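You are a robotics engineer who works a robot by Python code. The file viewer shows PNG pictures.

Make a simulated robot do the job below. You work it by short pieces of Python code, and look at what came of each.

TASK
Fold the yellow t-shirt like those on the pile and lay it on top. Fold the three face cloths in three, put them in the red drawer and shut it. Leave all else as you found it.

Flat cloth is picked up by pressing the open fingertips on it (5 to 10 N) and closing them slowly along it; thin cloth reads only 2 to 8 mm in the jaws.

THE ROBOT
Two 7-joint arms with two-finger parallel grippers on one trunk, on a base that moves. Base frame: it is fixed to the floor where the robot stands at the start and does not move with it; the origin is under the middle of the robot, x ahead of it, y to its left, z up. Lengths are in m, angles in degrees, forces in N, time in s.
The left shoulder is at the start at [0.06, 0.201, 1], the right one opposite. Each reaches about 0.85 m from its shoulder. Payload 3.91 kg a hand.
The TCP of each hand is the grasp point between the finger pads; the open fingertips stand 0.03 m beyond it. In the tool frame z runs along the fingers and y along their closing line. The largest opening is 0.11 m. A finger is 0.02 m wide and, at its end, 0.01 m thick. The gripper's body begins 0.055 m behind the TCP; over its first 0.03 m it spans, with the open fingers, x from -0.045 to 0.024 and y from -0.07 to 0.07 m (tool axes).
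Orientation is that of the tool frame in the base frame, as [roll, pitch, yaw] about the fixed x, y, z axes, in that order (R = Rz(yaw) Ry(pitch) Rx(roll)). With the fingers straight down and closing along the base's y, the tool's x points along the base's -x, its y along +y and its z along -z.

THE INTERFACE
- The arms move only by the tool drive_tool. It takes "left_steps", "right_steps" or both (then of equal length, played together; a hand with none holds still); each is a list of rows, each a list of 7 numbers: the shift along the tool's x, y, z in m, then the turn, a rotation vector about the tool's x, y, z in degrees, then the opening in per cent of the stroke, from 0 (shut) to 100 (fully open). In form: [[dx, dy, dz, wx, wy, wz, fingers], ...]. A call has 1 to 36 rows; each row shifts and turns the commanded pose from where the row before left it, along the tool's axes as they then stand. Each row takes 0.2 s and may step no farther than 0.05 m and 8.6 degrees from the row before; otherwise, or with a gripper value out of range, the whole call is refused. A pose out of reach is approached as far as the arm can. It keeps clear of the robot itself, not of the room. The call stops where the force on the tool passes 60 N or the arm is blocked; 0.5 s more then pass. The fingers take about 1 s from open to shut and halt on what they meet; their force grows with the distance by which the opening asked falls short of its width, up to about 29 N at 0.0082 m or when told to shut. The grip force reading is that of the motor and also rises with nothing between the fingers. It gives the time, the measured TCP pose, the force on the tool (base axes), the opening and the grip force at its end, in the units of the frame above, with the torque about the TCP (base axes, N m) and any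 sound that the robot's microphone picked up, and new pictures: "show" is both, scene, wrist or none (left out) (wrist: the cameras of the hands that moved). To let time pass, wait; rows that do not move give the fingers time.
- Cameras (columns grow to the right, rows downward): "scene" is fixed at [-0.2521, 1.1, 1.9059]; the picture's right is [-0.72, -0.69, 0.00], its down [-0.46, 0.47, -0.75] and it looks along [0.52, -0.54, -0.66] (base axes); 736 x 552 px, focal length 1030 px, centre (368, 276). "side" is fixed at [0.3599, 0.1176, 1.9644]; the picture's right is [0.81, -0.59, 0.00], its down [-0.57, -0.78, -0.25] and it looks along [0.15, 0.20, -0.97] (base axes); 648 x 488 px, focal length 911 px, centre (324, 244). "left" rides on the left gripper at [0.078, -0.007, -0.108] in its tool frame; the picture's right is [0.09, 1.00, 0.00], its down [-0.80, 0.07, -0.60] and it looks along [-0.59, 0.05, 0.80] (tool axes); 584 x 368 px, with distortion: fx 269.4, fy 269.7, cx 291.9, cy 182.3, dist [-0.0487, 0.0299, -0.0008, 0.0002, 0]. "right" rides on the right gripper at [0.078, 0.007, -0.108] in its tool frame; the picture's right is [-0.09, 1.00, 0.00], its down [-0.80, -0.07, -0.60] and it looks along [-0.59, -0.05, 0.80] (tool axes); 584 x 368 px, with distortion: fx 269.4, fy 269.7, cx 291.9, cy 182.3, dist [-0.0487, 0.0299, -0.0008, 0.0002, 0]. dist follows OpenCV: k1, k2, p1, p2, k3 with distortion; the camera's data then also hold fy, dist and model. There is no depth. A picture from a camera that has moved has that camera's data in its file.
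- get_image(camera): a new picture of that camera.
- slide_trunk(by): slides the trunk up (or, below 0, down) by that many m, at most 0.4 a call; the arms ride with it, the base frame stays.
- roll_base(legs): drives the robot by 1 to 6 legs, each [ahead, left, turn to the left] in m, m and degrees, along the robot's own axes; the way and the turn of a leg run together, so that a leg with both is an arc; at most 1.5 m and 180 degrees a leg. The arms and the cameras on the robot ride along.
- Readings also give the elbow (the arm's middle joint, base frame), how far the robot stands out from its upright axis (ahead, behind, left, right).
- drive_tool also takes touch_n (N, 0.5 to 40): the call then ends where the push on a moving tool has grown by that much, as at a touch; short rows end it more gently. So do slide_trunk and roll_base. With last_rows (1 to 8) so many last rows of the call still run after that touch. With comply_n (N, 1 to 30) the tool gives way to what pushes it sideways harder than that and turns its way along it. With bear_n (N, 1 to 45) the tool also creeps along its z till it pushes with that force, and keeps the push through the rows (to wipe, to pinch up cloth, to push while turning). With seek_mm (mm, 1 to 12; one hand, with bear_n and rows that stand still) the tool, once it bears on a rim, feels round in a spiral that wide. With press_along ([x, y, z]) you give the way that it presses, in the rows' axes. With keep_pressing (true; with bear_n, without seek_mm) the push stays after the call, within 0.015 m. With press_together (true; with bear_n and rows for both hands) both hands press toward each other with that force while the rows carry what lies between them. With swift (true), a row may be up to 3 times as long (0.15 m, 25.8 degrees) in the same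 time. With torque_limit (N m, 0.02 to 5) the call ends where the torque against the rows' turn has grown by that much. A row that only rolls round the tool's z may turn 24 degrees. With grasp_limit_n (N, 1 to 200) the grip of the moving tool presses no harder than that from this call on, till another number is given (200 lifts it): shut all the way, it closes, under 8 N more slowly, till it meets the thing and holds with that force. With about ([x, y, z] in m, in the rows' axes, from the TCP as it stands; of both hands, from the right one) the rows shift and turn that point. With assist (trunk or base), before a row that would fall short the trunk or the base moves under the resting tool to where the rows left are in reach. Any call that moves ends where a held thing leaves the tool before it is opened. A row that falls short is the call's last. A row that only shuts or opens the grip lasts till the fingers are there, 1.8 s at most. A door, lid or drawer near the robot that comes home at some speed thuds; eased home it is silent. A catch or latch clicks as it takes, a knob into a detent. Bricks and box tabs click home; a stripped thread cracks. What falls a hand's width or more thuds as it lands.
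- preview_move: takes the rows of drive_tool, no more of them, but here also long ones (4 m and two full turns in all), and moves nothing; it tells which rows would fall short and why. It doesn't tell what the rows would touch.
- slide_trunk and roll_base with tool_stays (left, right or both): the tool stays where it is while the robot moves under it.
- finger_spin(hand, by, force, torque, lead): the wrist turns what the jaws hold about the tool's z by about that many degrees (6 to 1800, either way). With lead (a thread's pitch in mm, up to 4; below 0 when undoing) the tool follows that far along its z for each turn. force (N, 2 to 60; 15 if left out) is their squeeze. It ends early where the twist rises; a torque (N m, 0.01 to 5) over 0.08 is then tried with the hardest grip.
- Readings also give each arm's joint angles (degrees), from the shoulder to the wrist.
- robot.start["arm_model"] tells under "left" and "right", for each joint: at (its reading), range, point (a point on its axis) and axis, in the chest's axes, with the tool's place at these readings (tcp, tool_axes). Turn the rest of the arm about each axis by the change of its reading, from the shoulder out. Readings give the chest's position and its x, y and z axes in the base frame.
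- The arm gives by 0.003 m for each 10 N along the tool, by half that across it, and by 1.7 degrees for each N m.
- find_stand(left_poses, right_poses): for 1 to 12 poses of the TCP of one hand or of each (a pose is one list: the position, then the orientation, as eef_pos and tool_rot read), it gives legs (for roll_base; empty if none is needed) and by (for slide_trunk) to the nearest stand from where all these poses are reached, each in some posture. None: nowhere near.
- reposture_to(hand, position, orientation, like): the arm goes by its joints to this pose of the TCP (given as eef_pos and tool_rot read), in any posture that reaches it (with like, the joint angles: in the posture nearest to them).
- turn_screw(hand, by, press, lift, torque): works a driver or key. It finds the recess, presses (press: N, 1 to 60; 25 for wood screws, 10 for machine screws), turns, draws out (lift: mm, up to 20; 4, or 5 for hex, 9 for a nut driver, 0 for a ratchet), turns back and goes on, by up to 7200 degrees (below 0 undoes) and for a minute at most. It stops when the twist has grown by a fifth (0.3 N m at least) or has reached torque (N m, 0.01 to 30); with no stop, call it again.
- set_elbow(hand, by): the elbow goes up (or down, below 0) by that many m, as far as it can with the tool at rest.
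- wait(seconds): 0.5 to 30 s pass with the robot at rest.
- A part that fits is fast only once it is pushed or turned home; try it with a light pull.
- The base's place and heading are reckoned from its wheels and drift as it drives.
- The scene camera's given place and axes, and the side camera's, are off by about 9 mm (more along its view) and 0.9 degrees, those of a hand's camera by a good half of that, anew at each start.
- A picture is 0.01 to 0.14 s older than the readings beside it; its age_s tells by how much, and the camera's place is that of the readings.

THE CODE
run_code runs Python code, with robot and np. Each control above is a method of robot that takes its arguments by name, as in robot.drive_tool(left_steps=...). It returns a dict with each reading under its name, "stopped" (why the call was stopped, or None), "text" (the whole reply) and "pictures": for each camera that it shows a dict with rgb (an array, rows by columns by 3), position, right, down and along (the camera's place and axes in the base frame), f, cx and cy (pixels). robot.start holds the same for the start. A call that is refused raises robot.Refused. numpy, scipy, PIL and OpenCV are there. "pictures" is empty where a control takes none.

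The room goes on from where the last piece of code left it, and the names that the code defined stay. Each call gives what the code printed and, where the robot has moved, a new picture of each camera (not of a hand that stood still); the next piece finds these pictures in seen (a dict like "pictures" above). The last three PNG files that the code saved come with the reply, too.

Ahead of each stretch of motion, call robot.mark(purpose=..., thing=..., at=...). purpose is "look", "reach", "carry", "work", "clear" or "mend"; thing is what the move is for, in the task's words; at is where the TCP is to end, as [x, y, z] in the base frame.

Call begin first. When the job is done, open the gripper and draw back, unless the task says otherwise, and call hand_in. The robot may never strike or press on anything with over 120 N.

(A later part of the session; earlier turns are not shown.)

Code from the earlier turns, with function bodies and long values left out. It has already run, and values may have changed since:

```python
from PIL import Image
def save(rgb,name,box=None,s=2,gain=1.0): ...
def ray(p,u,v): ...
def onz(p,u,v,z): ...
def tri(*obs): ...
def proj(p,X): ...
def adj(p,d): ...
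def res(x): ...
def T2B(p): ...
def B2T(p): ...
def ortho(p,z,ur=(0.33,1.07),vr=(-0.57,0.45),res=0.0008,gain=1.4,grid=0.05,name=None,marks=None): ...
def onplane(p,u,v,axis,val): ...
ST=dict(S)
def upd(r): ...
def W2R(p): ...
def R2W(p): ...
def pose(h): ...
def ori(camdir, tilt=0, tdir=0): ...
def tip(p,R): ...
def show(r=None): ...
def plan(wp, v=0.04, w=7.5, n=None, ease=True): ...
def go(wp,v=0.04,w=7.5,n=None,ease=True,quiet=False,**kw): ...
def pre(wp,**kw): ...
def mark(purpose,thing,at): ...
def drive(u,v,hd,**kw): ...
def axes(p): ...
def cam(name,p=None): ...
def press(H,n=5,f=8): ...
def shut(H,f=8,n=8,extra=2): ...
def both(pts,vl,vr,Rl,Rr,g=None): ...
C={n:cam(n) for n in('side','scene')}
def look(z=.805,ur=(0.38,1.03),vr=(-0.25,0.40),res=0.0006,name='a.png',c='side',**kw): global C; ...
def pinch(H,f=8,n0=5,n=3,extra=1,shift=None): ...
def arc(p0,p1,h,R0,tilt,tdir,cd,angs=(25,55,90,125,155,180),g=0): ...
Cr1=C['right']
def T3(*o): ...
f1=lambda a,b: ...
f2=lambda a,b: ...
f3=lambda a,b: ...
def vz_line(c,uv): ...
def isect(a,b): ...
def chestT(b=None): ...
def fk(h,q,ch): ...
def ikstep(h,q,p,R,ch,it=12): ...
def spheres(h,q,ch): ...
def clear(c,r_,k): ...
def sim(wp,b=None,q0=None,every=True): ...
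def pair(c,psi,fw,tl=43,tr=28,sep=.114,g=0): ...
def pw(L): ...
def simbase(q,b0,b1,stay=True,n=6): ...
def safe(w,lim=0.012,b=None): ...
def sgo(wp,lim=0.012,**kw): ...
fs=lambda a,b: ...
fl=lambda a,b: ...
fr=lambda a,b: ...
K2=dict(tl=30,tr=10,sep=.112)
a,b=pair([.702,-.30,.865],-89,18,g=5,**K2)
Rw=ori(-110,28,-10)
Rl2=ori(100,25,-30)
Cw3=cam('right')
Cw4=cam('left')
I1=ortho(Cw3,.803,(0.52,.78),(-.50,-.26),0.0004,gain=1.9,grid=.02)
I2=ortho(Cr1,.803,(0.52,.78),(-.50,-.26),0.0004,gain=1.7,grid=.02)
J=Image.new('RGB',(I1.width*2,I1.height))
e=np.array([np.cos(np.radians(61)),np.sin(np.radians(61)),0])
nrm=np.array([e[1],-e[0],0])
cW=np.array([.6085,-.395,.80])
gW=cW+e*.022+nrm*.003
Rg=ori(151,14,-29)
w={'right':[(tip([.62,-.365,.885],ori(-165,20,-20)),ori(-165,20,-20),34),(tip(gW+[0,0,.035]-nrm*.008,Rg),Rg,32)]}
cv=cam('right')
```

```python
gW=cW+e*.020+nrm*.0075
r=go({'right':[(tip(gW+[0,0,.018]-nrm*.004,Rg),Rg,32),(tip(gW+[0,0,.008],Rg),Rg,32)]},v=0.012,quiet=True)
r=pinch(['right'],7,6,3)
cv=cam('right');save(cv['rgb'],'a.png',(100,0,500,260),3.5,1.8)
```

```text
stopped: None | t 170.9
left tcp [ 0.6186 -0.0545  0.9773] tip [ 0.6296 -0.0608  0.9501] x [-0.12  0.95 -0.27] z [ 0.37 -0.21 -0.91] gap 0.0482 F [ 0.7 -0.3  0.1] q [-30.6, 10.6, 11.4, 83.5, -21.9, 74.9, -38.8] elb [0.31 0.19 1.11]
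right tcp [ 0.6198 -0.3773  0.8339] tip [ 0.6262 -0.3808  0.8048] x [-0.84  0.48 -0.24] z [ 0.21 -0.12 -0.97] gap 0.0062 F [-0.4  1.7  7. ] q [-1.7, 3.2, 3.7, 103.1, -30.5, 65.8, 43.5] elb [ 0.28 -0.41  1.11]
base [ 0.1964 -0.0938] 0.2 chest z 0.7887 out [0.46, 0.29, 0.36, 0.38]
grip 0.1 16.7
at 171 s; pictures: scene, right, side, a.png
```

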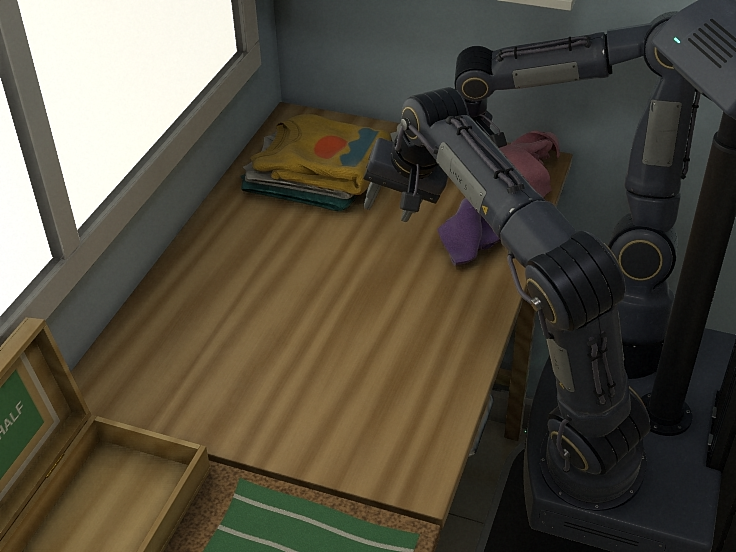

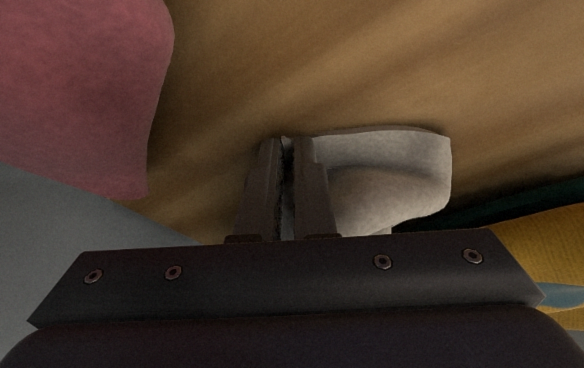

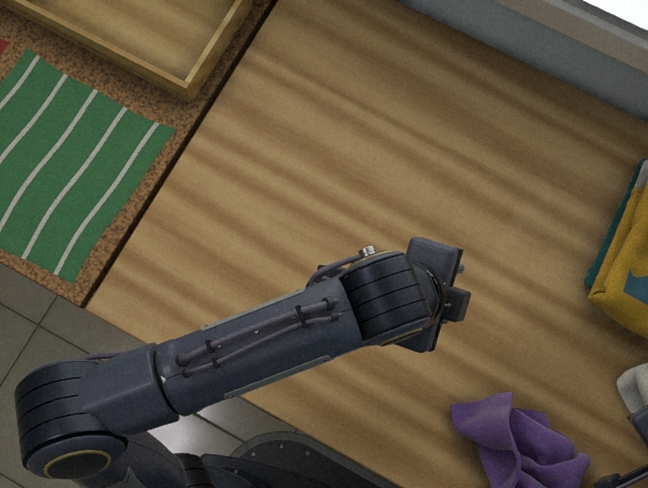

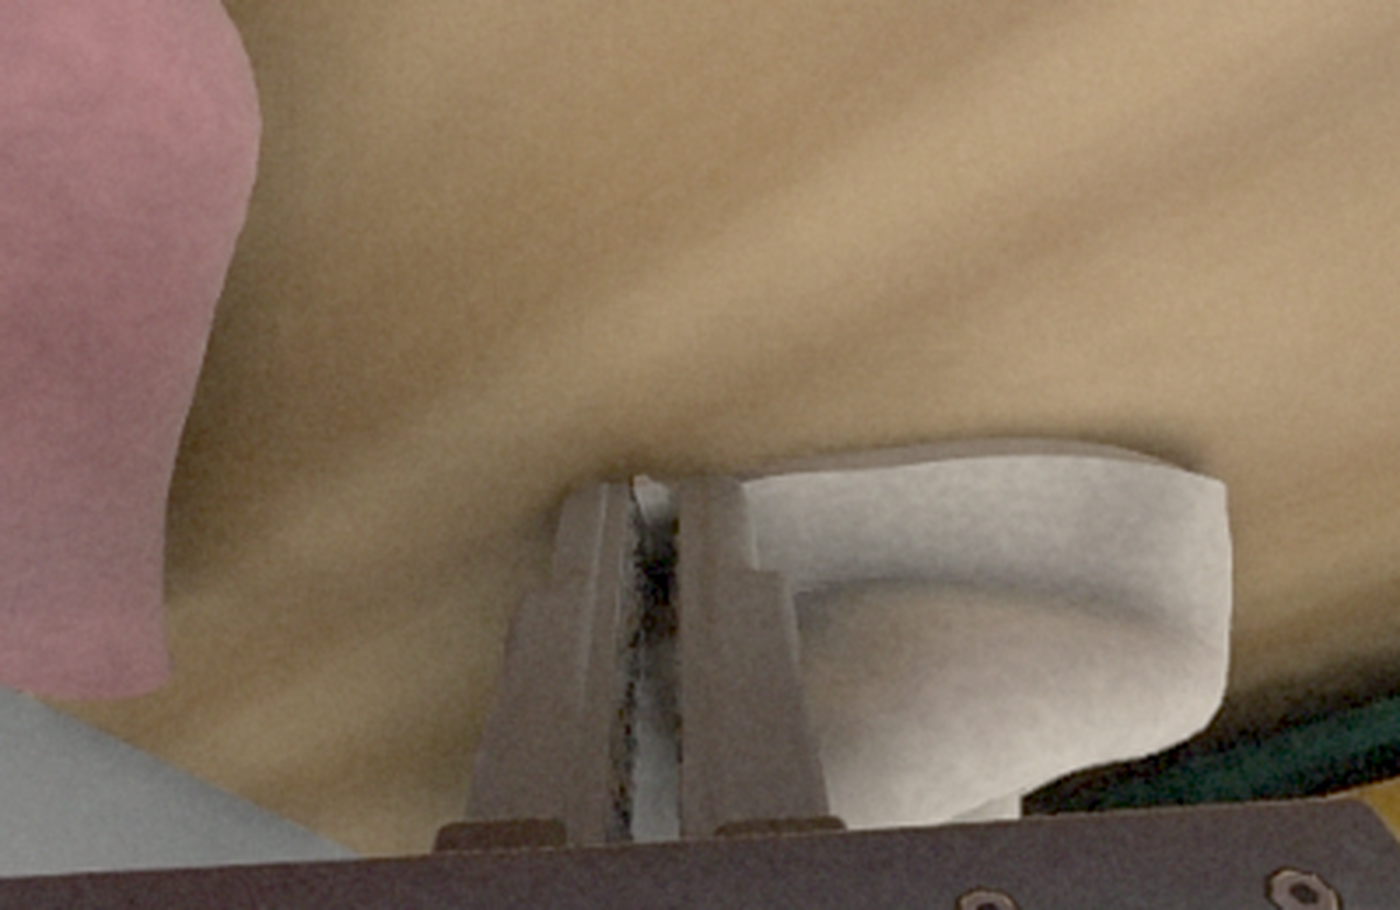

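```python
mark('carry','white face cloth',[0.59,0.06,1.2])
Ra=ori(151,25,-29);Rb=ori(165,25,-15);Rc=ori(180,20,0)
w={'right':[(tip([.622,-.36,.87],Ra),Ra,0),(tip([.64,-.24,.93],Rb),Rb,0),(tip([.69,-.11,.935],Rc),Rc,0)],
   'left':[(tip([.62,.0,.94],Rl2),Rl2,50),(tip([.60,.09,.90],ori(110,25,-30)),ori(110,25,-30),50),(tip([.58,.16,.87],ori(120,25,-40)),ori(120,25,-40),50)]}
r=sgo(w,v=0.025)
print(ST['right_gripper_force'])
```

```text
model clearance 0.018
stopped: None | t 175.2
left tcp [0.5698 0.1683 0.8975] tip [0.5795 0.1603 0.8703] x [-0.43  0.81 -0.39] z [ 0.32 -0.27 -0.91] gap 0.054 F [ 0.8 -0.4  0. ] q [-11.2, -11.6, -10.3, 104.0, -6.3, 68.5, -61.7] elb [0.19 0.23 1.1 ]
right tcp [ 0.6788 -0.1108  0.9601] tip [ 0.689  -0.1108  0.9319] x [-0.94 -0.   -0.34] z [ 0.34 -0.   -0.94] gap 0.0048 F [-0.7  0.1 -0.5] q [-26.2, 27.4, 22.9, 68.4, -38.4, 87.1, 45.5] elb [ 0.4  -0.33  1.09]
base [ 0.1964 -0.0938] 0.2 chest z 0.7887 out [0.5, 0.29, 0.39, 0.32]
28.8
at 175 s; pictures: scene, right, left, side
```

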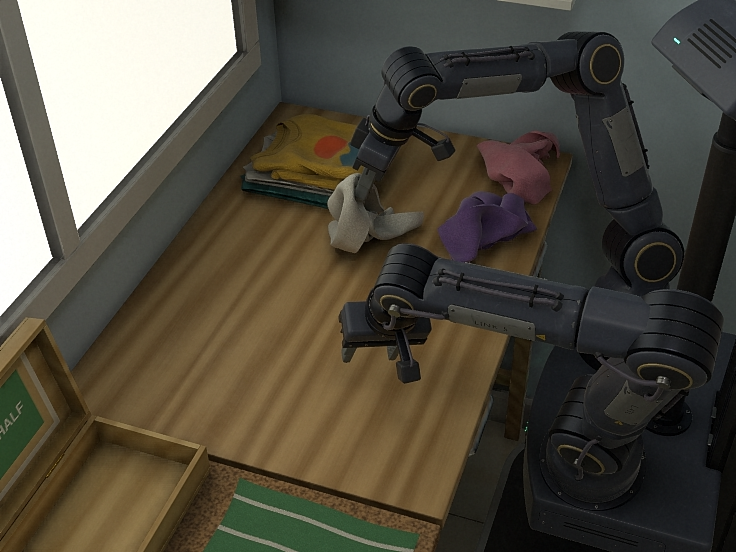

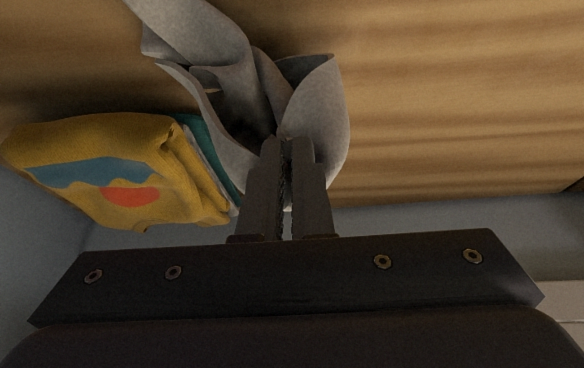

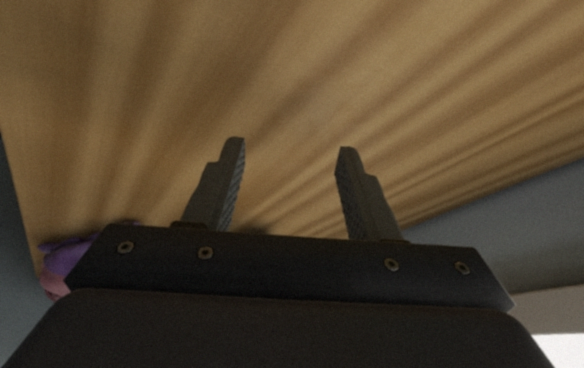

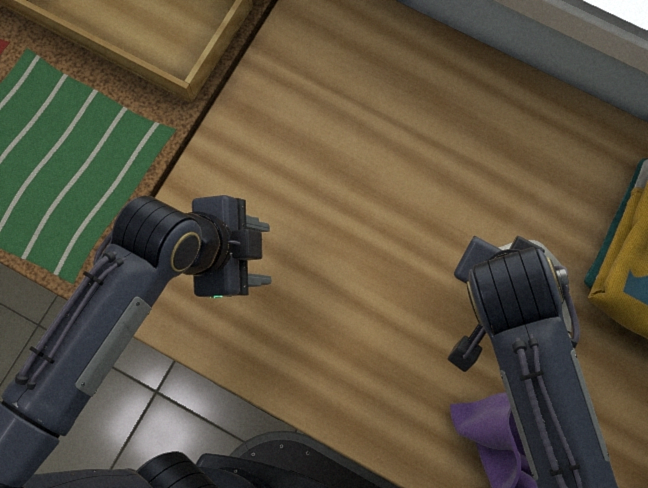

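```python
r=drive(0.11,0.07,0)
print(clear(*spheres('right',ST['right_joint angles'],chestT([.11,.07,0,.90])),'shelf'))
if not r['stopped']:
    r=upd(robot.slide_trunk(by=0.25));show(r)
    print(ST['right_gripper_force'])
    C['scene']=cam('scene');save(C['scene']['rgb'],'a.png',(250,40,550,400),3,1.6)
    C['left']=cam('left');C['right']=cam('right')
    save(C['left']['rgb'],'b.png',None,2,1.6);save(C['right']['rgb'],'c.png',None,2,1.6)
```

```text
stopped: None | t 177.0
left tcp [0.486  0.3306 0.8975] tip [0.4958 0.3224 0.8703] x [-0.43  0.81 -0.4 ] z [ 0.33 -0.27 -0.91] gap 0.054 F [ 0.8 -0.4 -0.5] q [-11.2, -11.6, -10.7, 104.0, -5.7, 68.5, -62.2] elb [0.11 0.39 1.1 ]
right tcp [0.5945 0.0508 0.9601] tip [0.6047 0.0508 0.9319] x [-0.94 -0.   -0.34] z [ 0.34 -0.   -0.94] gap 0.0048 F [-0.1  0.2 -0.4] q [-26.2, 27.4, 22.9, 68.3, -38.4, 87.1, 45.5] elb [ 0.31 -0.17  1.09]
base [0.113 0.069] -0.1 chest z 0.7887 out [0.5, 0.29, 0.39, 0.32]
(np.float64(0.10367189358753268), 7)
stopped: None | t 180.6
left tcp [0.4864 0.3308 1.1465] tip [0.4961 0.3226 1.1193] x [-0.43  0.81 -0.4 ] z [ 0.33 -0.27 -0.91] gap 0.054 F [ 1.  -0.5 -0.5] q [-10.7, -11.6, -10.4, 104.1, -5.6, 68.3, -62.3] elb [0.11 0.39 1.35]
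right tcp [0.5951 0.0505 1.2093] tip [0.6053 0.0505 1.1811] x [-0.94 -0.   -0.34] z [ 0.34 -0.   -0.94] gap 0.0048 F [-0.4 -0.1 -0.6] q [-26.0, 27.4, 23.1, 68.4, -38.5, 87.0, 45.5] elb [ 0.31 -0.17  1.34]
base [0.1129 0.0692] -0.1 chest z 1.0386 out [0.5, 0.29, 0.39, 0.32]
28.6
at 182 s; pictures: scene, right, left, side, a.png, b.png, c.png
```

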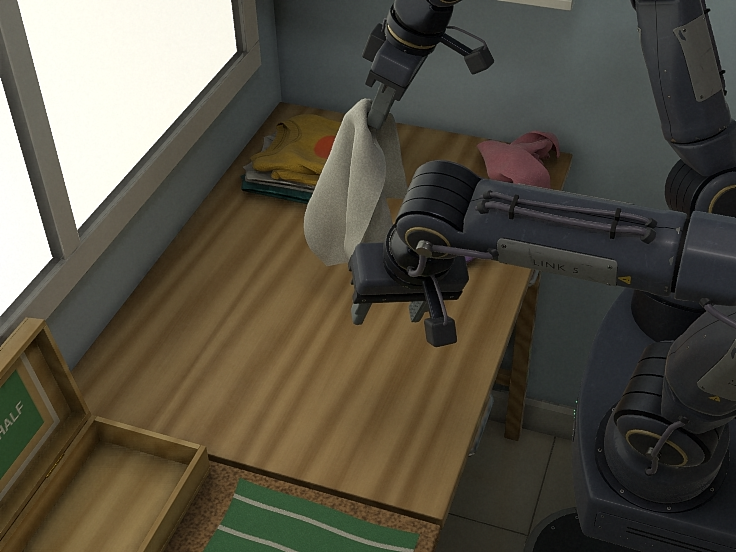

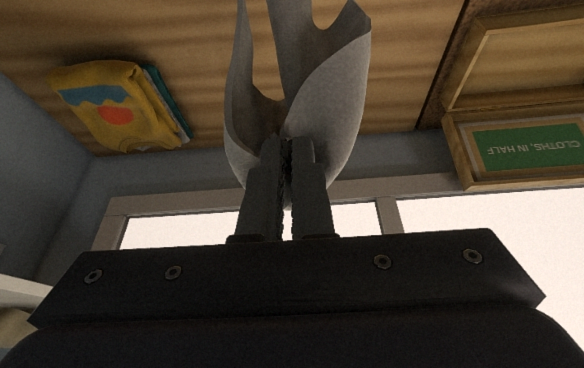

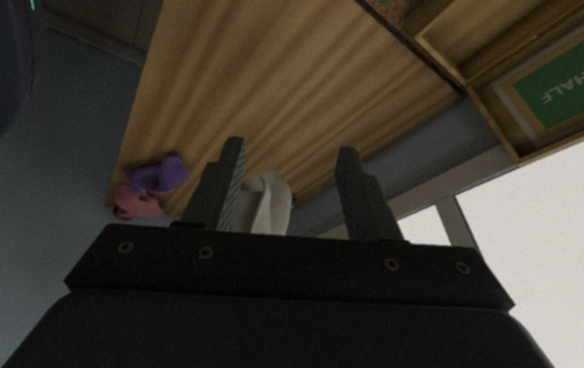

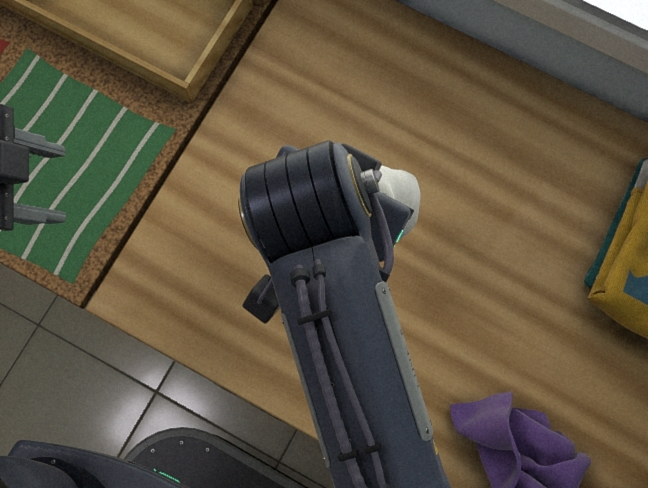

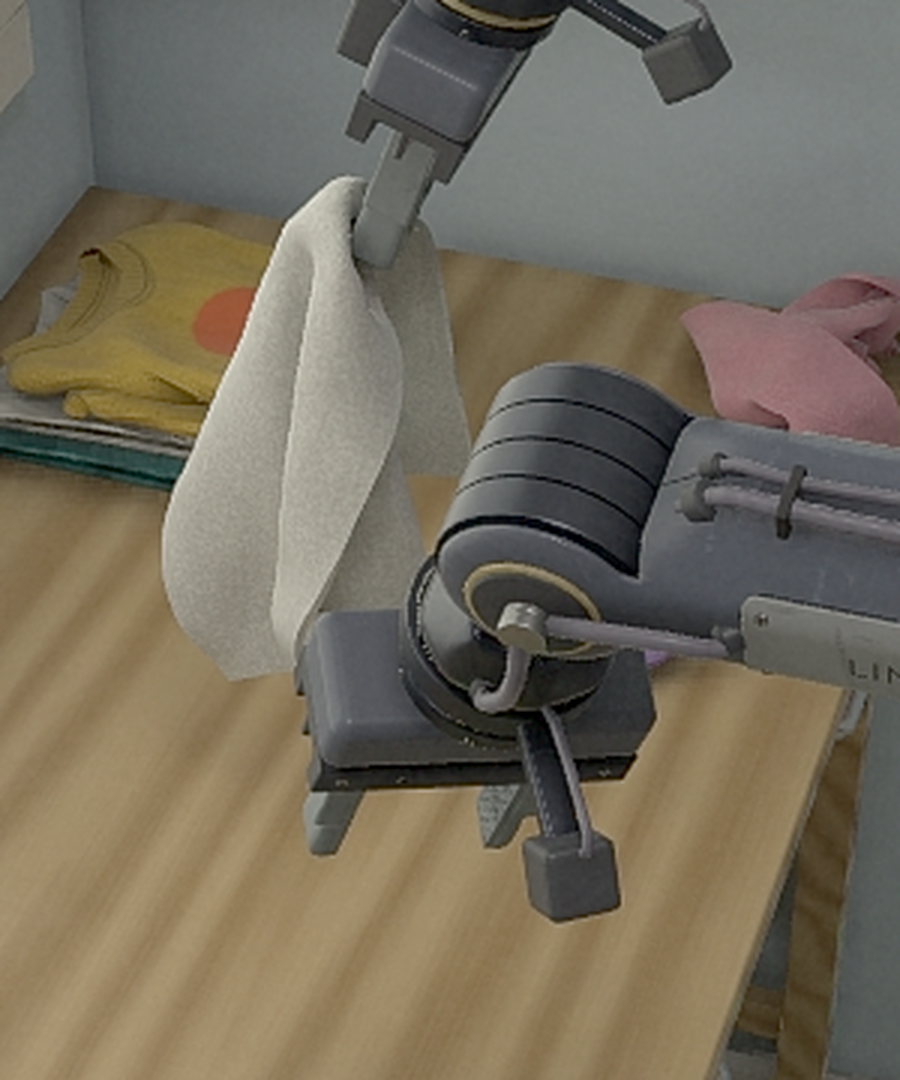

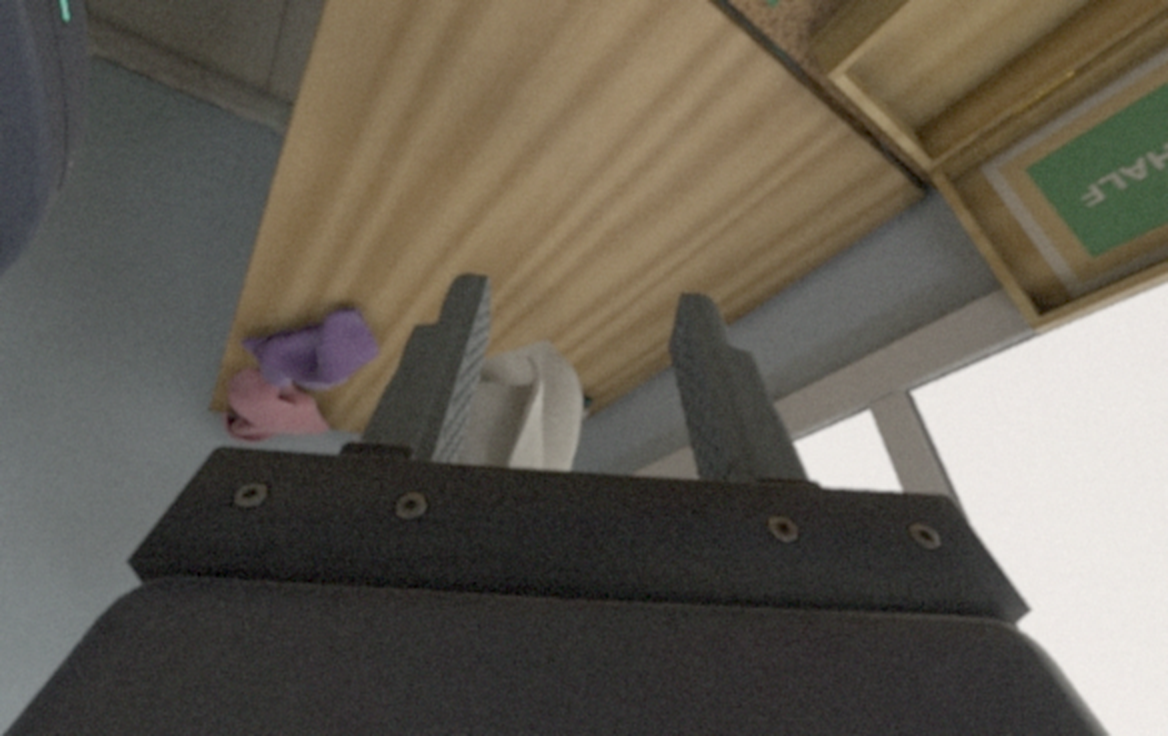

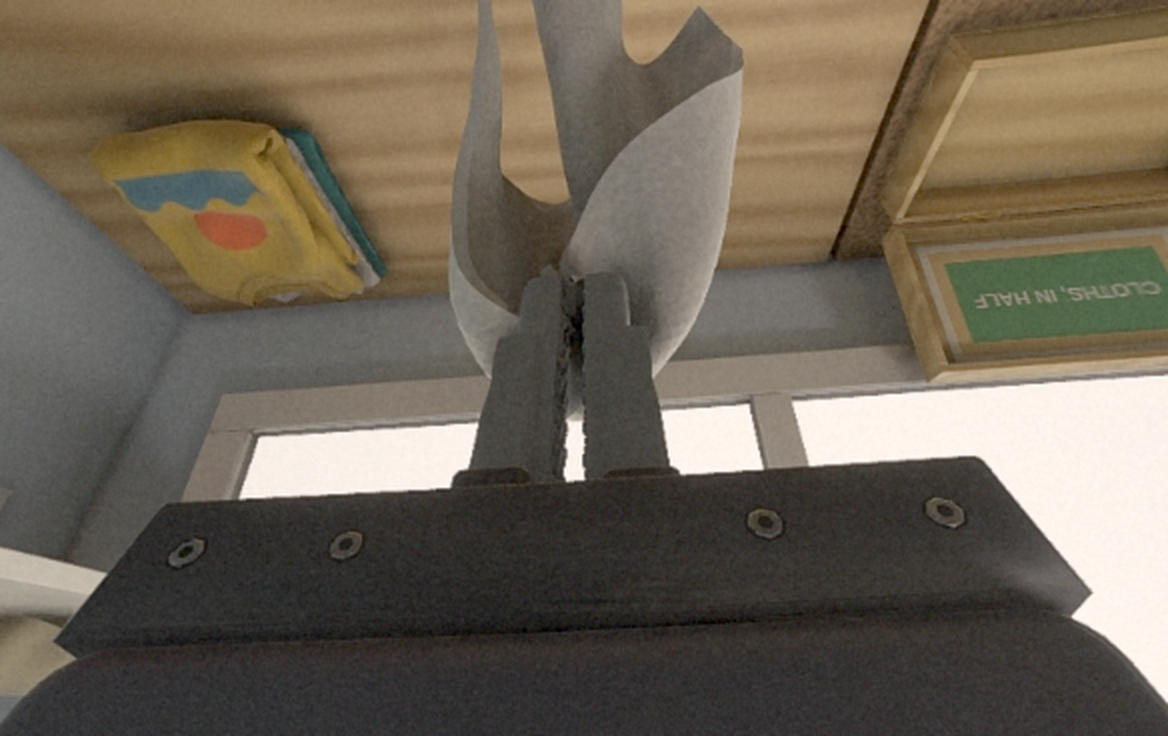

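```python
Cr2=C['right'];Cl2=C['left']
Rv=ori(115,60,-60)
mark('reach','white face cloth',[0.60,0.12,0.93])
r=sgo({'left':[(tip([.515,.26,.95],Rv),Rv,55)]})
def views(box=(280,70,470,340),s=4):
    C['scene']=cam('scene');save(C['scene']['rgb'],'a.png',box,s,1.6)
    C['left']=cam('left');C['right']=cam('right');C['side']=cam('side')
    save(C['left']['rgb'],'b.png',(0,0,584,260),2.5,1.6);save(C['right']['rgb'],'c.png',(0,0,584,260),2.5,1.6)
views()
```

```text
model clearance >0.07
stopped: None | t 184.4
left tcp [0.5019 0.2816 0.9661] tip [0.515  0.259  0.9512] x [-0.17  0.47 -0.86] z [ 0.43 -0.75 -0.5 ] gap 0.061 F [ 0.5 -0.9 -1.1] q [0.1, 17.0, -35.5, 126.8, 67.4, 60.1, -151.8] elb [0.27 0.38 1.34]
right tcp [0.5948 0.0507 1.2102] tip [0.605  0.0506 1.182 ] x [-0.94 -0.   -0.34] z [ 0.34 -0.   -0.94] gap 0.0048 F [-0.4  0.1 -0.7] q [-26.1, 27.3, 23.1, 68.4, -38.5, 87.1, 45.5] elb [ 0.31 -0.17  1.34]
base [0.1129 0.0692] -0.1 chest z 1.0385 out [0.5, 0.29, 0.43, 0.32]
at 184 s; pictures: scene, left, side, a.png, b.png, c.png
```

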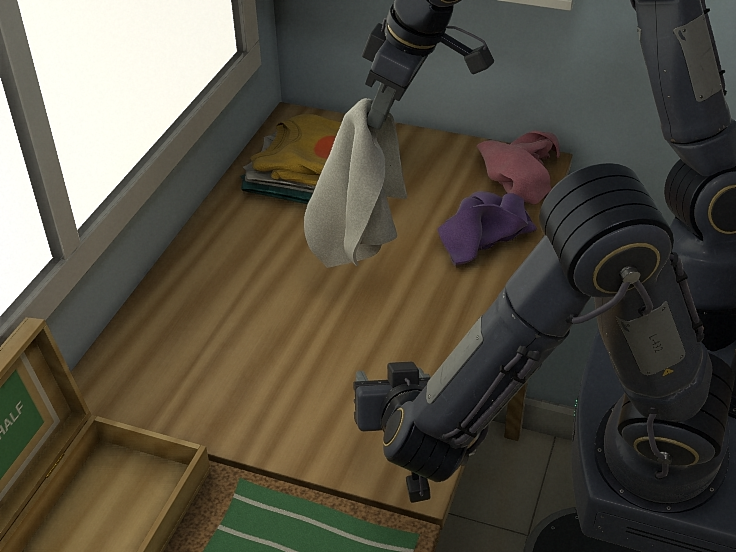

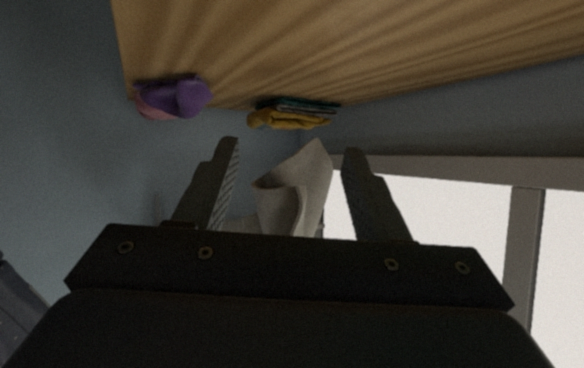

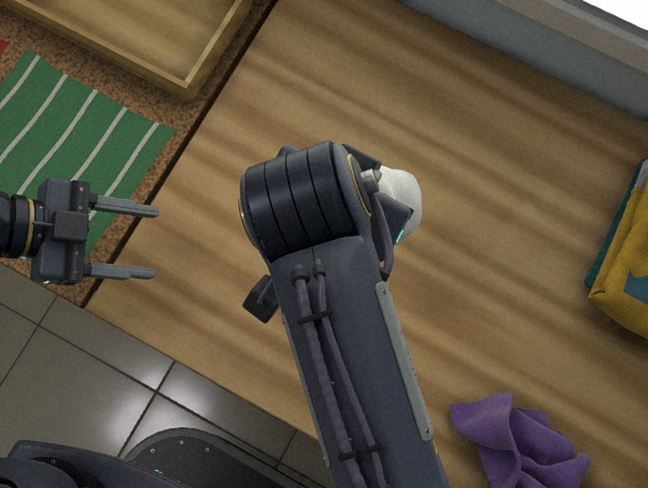

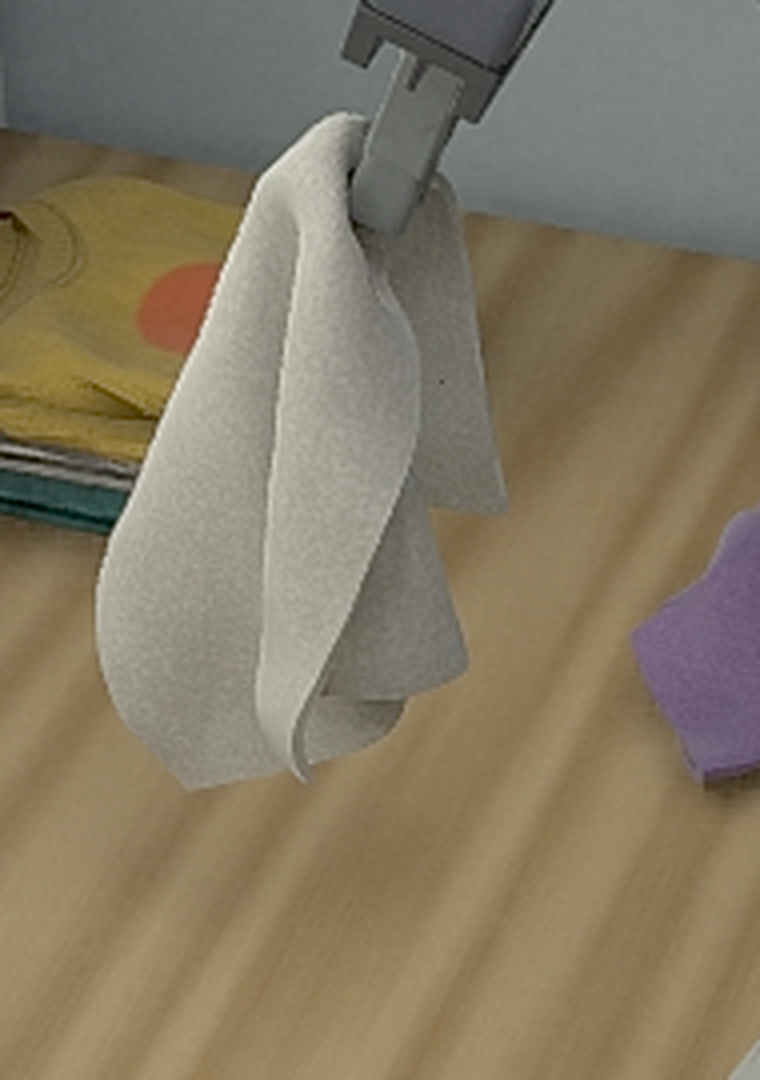

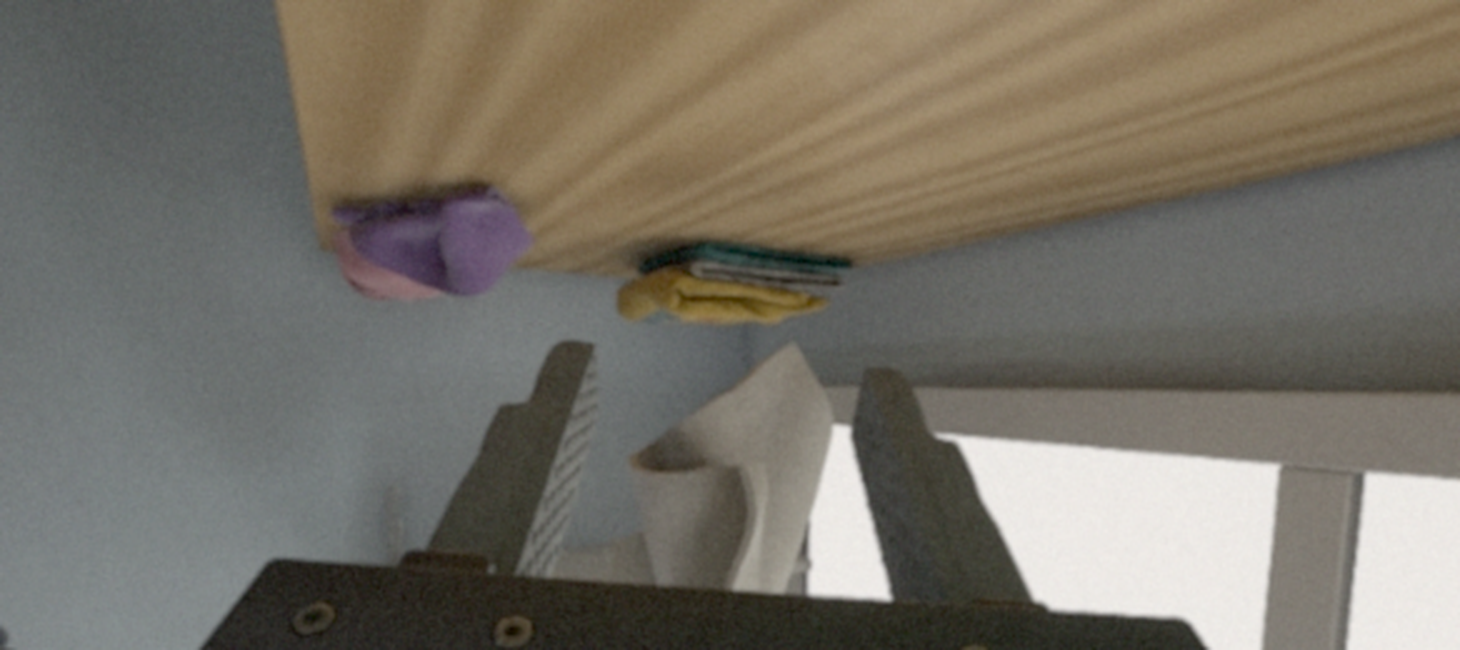

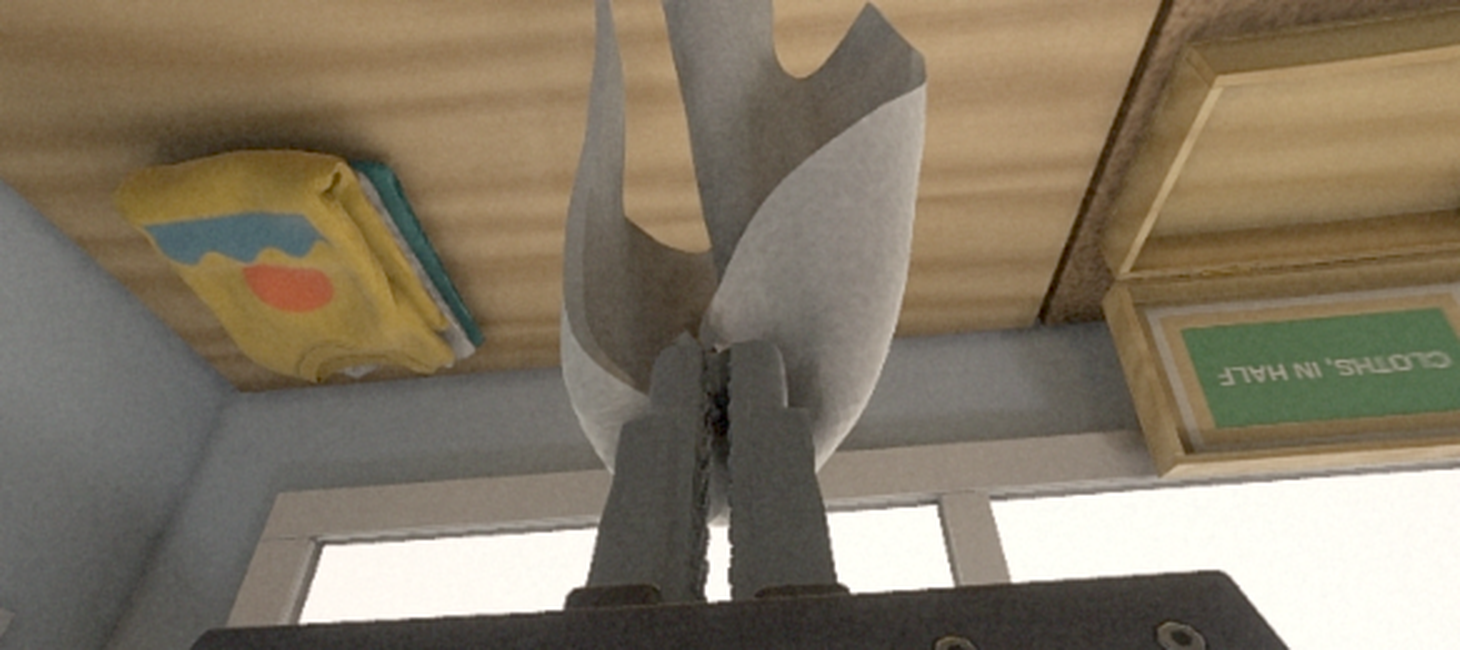

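```python
scv,lv,rv=C['scene'],C['left'],C['right']
fs=lambda a,b:(scv,280+a/4-.4,70+b/4-.4);fl=lambda a,b:(lv,a/2.5-.3,b/2.5-.3);fr=lambda a,b:(rv,a/2.5-.3,b/2.5-.3)
print('C',T3(fs(190,790),fl(793,343),fr(868,3)))
for l in[(750,465),(742,560),(635,458),(735,590)]:
    for rr in[(925,55),(925,85),(910,55)]:print('B',l,rr,T3(fs(307,782),fl(*l),fr(*rr)))
print('B sr',T3(fs(307,782),fr(925,85)),T3(fs(307,782),fr(915,55)))
print('D',T3(fs(507,512),fr(603,-3)))
save(lv['rgb'],'a.png',(220,110,370,250),7,2.0);save(scv['rgb'],'b.png',(295,180,415,280),10,1.5);save(rv['rgb'],'c.png',(260,0,400,140),7,1.7)
```

```text
C (array([0.6444, 0.1094, 0.9466]), [0.0274, 0.0148, 0.0186])
B (750, 465) (925, 55) (array([0.6134, 0.1254, 1.001 ]), [0.0043, 0.0114, 0.0142])
B (750, 465) (925, 85) (array([0.6168, 0.1247, 1.003 ]), [0.0073, 0.0144, 0.0206])
B (750, 465) (910, 55) (array([0.6146, 0.1217, 0.9995]), [0.0039, 0.0094, 0.0126])
B (742, 560) (925, 55) (array([0.6035, 0.1333, 1.0292]), [0.0133, 0.0108, 0.0109])
B (742, 560) (925, 85) (array([0.6067, 0.1326, 1.0311]), [0.0157, 0.0117, 0.0156])
B (742, 560) (910, 55) (array([0.6043, 0.1301, 1.0282]), [0.0148, 0.0116, 0.0117])
B (635, 458) (925, 55) (array([0.594 , 0.1184, 1.0036]), [0.0165, 0.0456, 0.0307])
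B (635, 458) (925, 85) (array([0.5969, 0.118 , 1.0059]), [0.0143, 0.0487, 0.037])
B (635, 458) (910, 55) (array([0.595 , 0.1146, 1.0021]), [0.017, 0.0446, 0.0294])
B (735, 590) (925, 55) (array([0.5995, 0.1358, 1.0378]), [0.018, 0.0151, 0.0142])
B (735, 590) (925, 85) (array([0.6026, 0.1351, 1.0398]), [0.02, 0.0156, 0.0175])
B (735, 590) (910, 55) (array([0.6003, 0.1327, 1.037 ]), [0.0194, 0.0161, 0.0154])
B sr (array([0.617 , 0.1318, 1.0163]), [0.0123, 0.0123]) (array([0.6143, 0.128 , 1.0097]), [0.0071, 0.0071])
D (array([0.5747, 0.018 , 1.049 ]), [0.001, 0.001])
at 184 s; pictures: a.png, b.png, c.png
```

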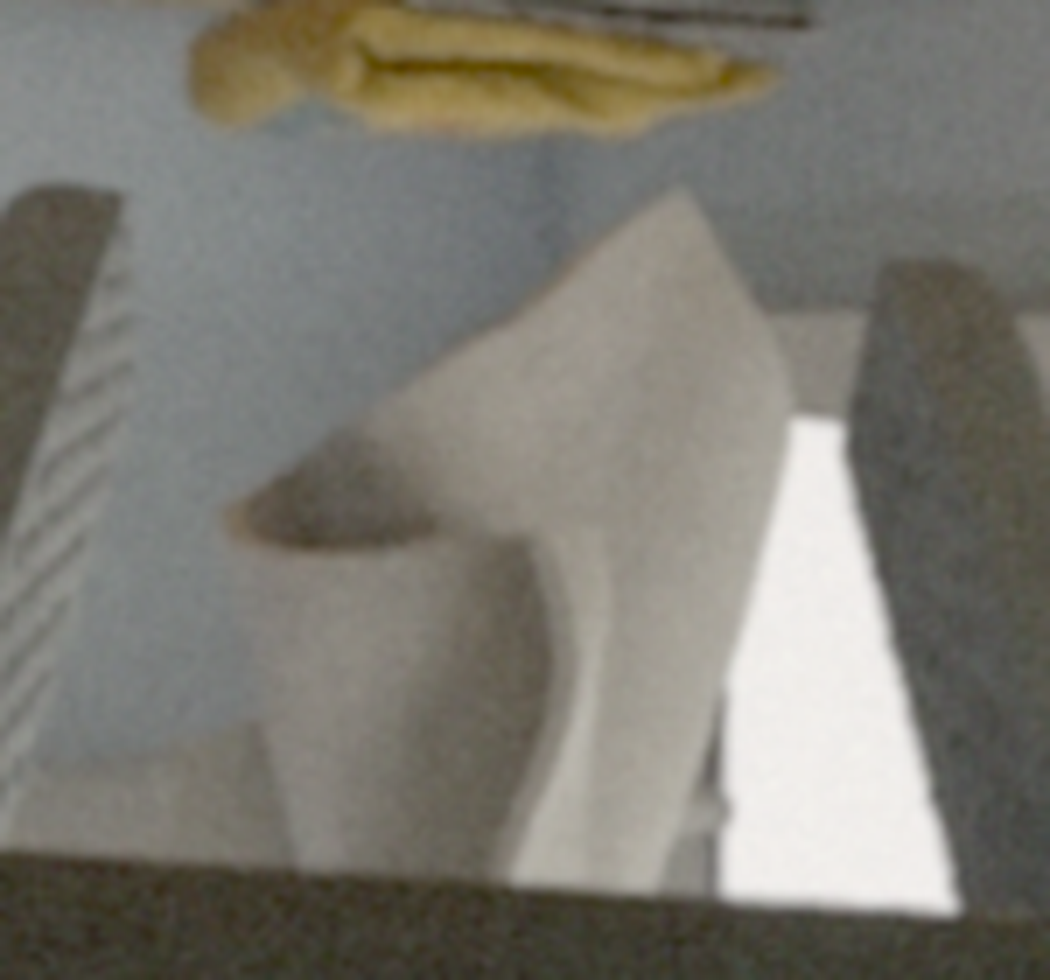

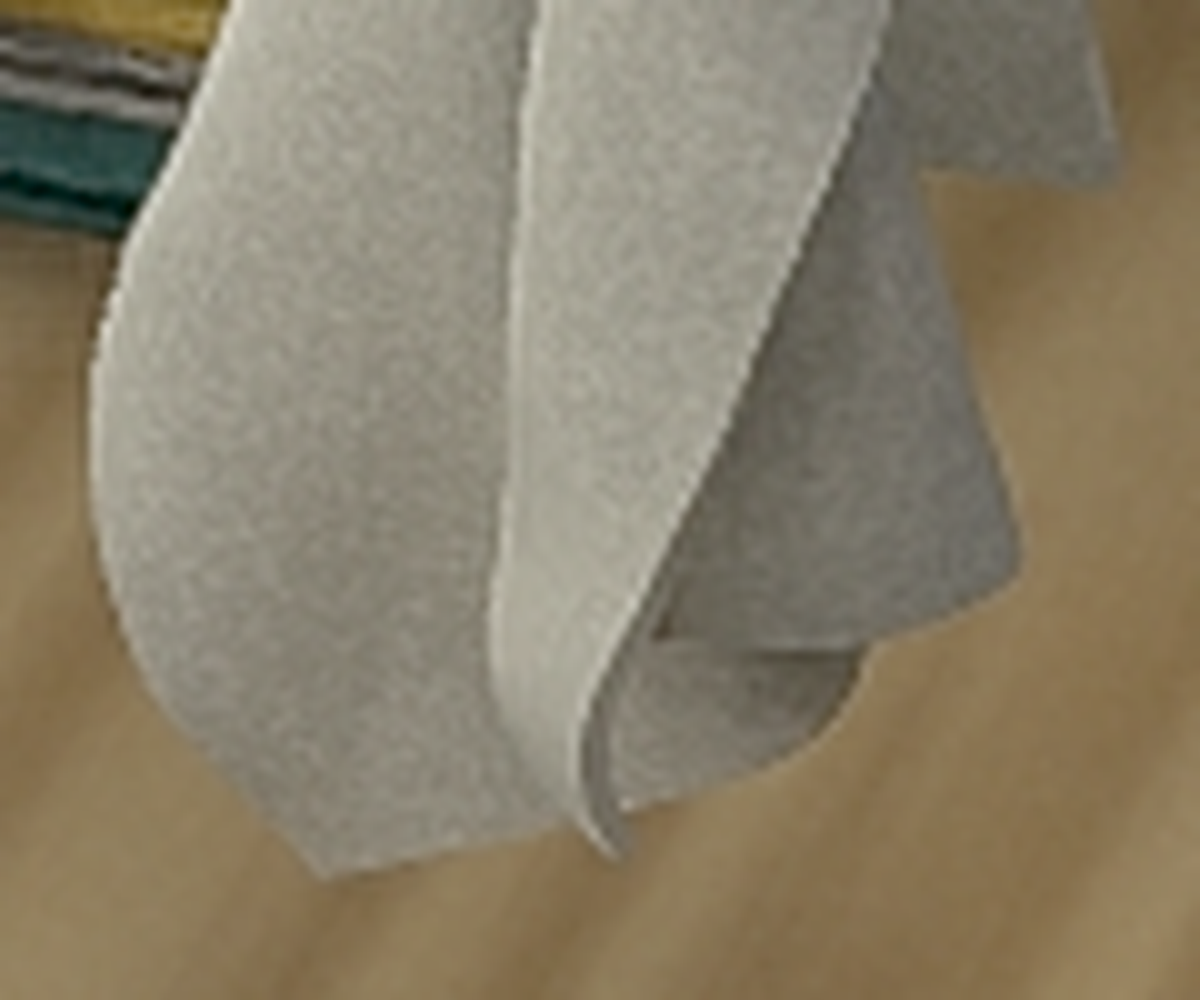

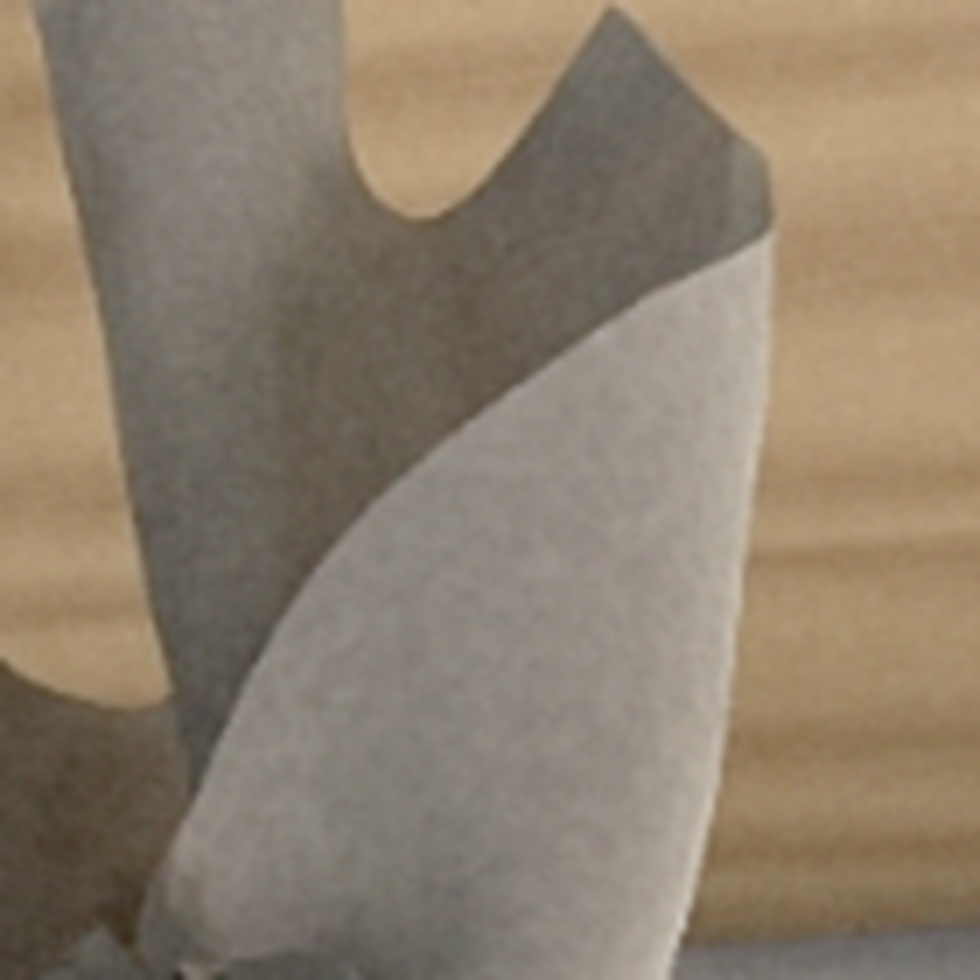

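```python
fs=lambda a,b:(scv,295+a/10-.45,180+b/10-.45);fl=lambda a,b:(lv,220+a/7-.43,110+b/7-.43);fr=lambda a,b:(rv,260+a/7-.43,b/7-.43)
print('C',T3(fs(325,880),fl(682,188)))
print('B s-r',T3(fs(620,860),fr(612,8)))
print('B s-l',T3(fs(620,860),fl(530,540)),T3(fs(620,860),fl(445,535)))
print('B l-r',T3(fl(530,540),fr(612,8)),T3(fl(445,535),fr(612,8)))
XB=tri(fs(620,860),fr(612,8))[0];XC=tri(fs(325,880),fl(682,188))[0]
for X in(XB,XC):print(proj(lv,X),proj(rv,X),proj(scv,X))
# edge points above B
for s_,r_ in[((580,740),(770,180)),((580,740),(772,235)),((660,580),(640,305)),((660,580),(500,400)),((780,310),(370,510)),((780,310),(300,600))]:print(s_,r_,T3(fs(*s_),fr(*r_)))
print('valley',T3(fs(1020,560),fl(230,520)),T3(fs(870,650),fl(230,520)),T3(fs(800,750),fl(230,520)))
```

```text
C (array([0.6777, 0.0595, 0.928 ]), [0.0025, 0.0025])
B s-r (array([0.612 , 0.112 , 0.9901]), [0.002, 0.002])
B s-l (array([0.6092, 0.1135, 0.9947]), [0.0039, 0.0039]) (array([0.6034, 0.1079, 0.9933]), [0.0114, 0.0114])
B l-r (array([0.607 , 0.1105, 0.9957]), [0.0005, 0.0005]) (array([0.5993, 0.1062, 0.9979]), [0.0076, 0.0076])
[[299.7258 182.3045]] [[346.9759   3.1406]] [[357.834  266.3083]]
[[318.6083 136.0284]] [[296.6005  39.7871]] [[328.6223 266.9329]]
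(580, 740) (770, 180) (array([0.6149, 0.1281, 1.0264]), [0.0023, 0.0023])
(580, 740) (772, 235) (array([0.6174, 0.1287, 1.0287]), [0.0056, 0.0056])
(660, 580) (640, 305) (array([0.6148, 0.1088, 1.0432]), [0.0077, 0.0077])
(660, 580) (500, 400) (array([0.6254, 0.0929, 1.0336]), [0.0137, 0.0137])
(780, 310) (370, 510) (array([0.6151, 0.073 , 1.0693]), [0.0149, 0.0149])
(780, 310) (300, 600) (array([0.6213, 0.0653, 1.0681]), [0.0206, 0.0206])
valley (array([0.5786, 0.0407, 0.9978]), [0.0016, 0.0016]) (array([0.583 , 0.0589, 0.9955]), [0.0125, 0.0125]) (array([0.5811, 0.0777, 0.9932]), [0.0177, 0.0177])
at 184 s; pictures: none, as the robot has not moved
```

```python
Rb_=ori(120,72,-60);dz=Rb_.apply([0,0,1]);XBt=np.array([.610,.112,.992])
gB=XBt+np.array([.5,-.866,0])*.020+[0,0,.013]
r=sgo({'left':[(tip(gB-dz*.06,Rb_),Rb_,36)]},v=0.03)
views((295,180,435,330),7)
print(proj(C['left'],[T2B(XBt),T2B(gB)]))
```

```text
model clearance >0.07
stopped: None | t 186.3
left tcp [0.5768 0.1677 1.0326] tip [0.5908 0.1429 1.0232] x [-0.15  0.27 -0.95] z [ 0.47 -0.83 -0.31] gap 0.0412 F [-0.2 -1.  -1.2] q [-11.1, 20.3, -22.3, 121.6, 87.7, 54.1, -142.4] elb [0.29 0.36 1.34]
right tcp [0.5948 0.0503 1.2102] tip [0.605  0.0503 1.182 ] x [-0.94 -0.   -0.34] z [ 0.34 -0.   -0.94] gap 0.0048 F [-0.4  0.1 -0.6] q [-26.1, 27.3, 23.1, 68.4, -38.5, 87.1, 45.5] elb [ 0.31 -0.17  1.34]
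base [0.1129 0.0692] -0.1 chest z 1.0385 out [0.51, 0.29, 0.35, 0.32]
[[296.1088  96.436 ]
 [293.6915 113.6141]]
at 186 s; pictures: scene, left, side, a.png, b.png, c.png
```

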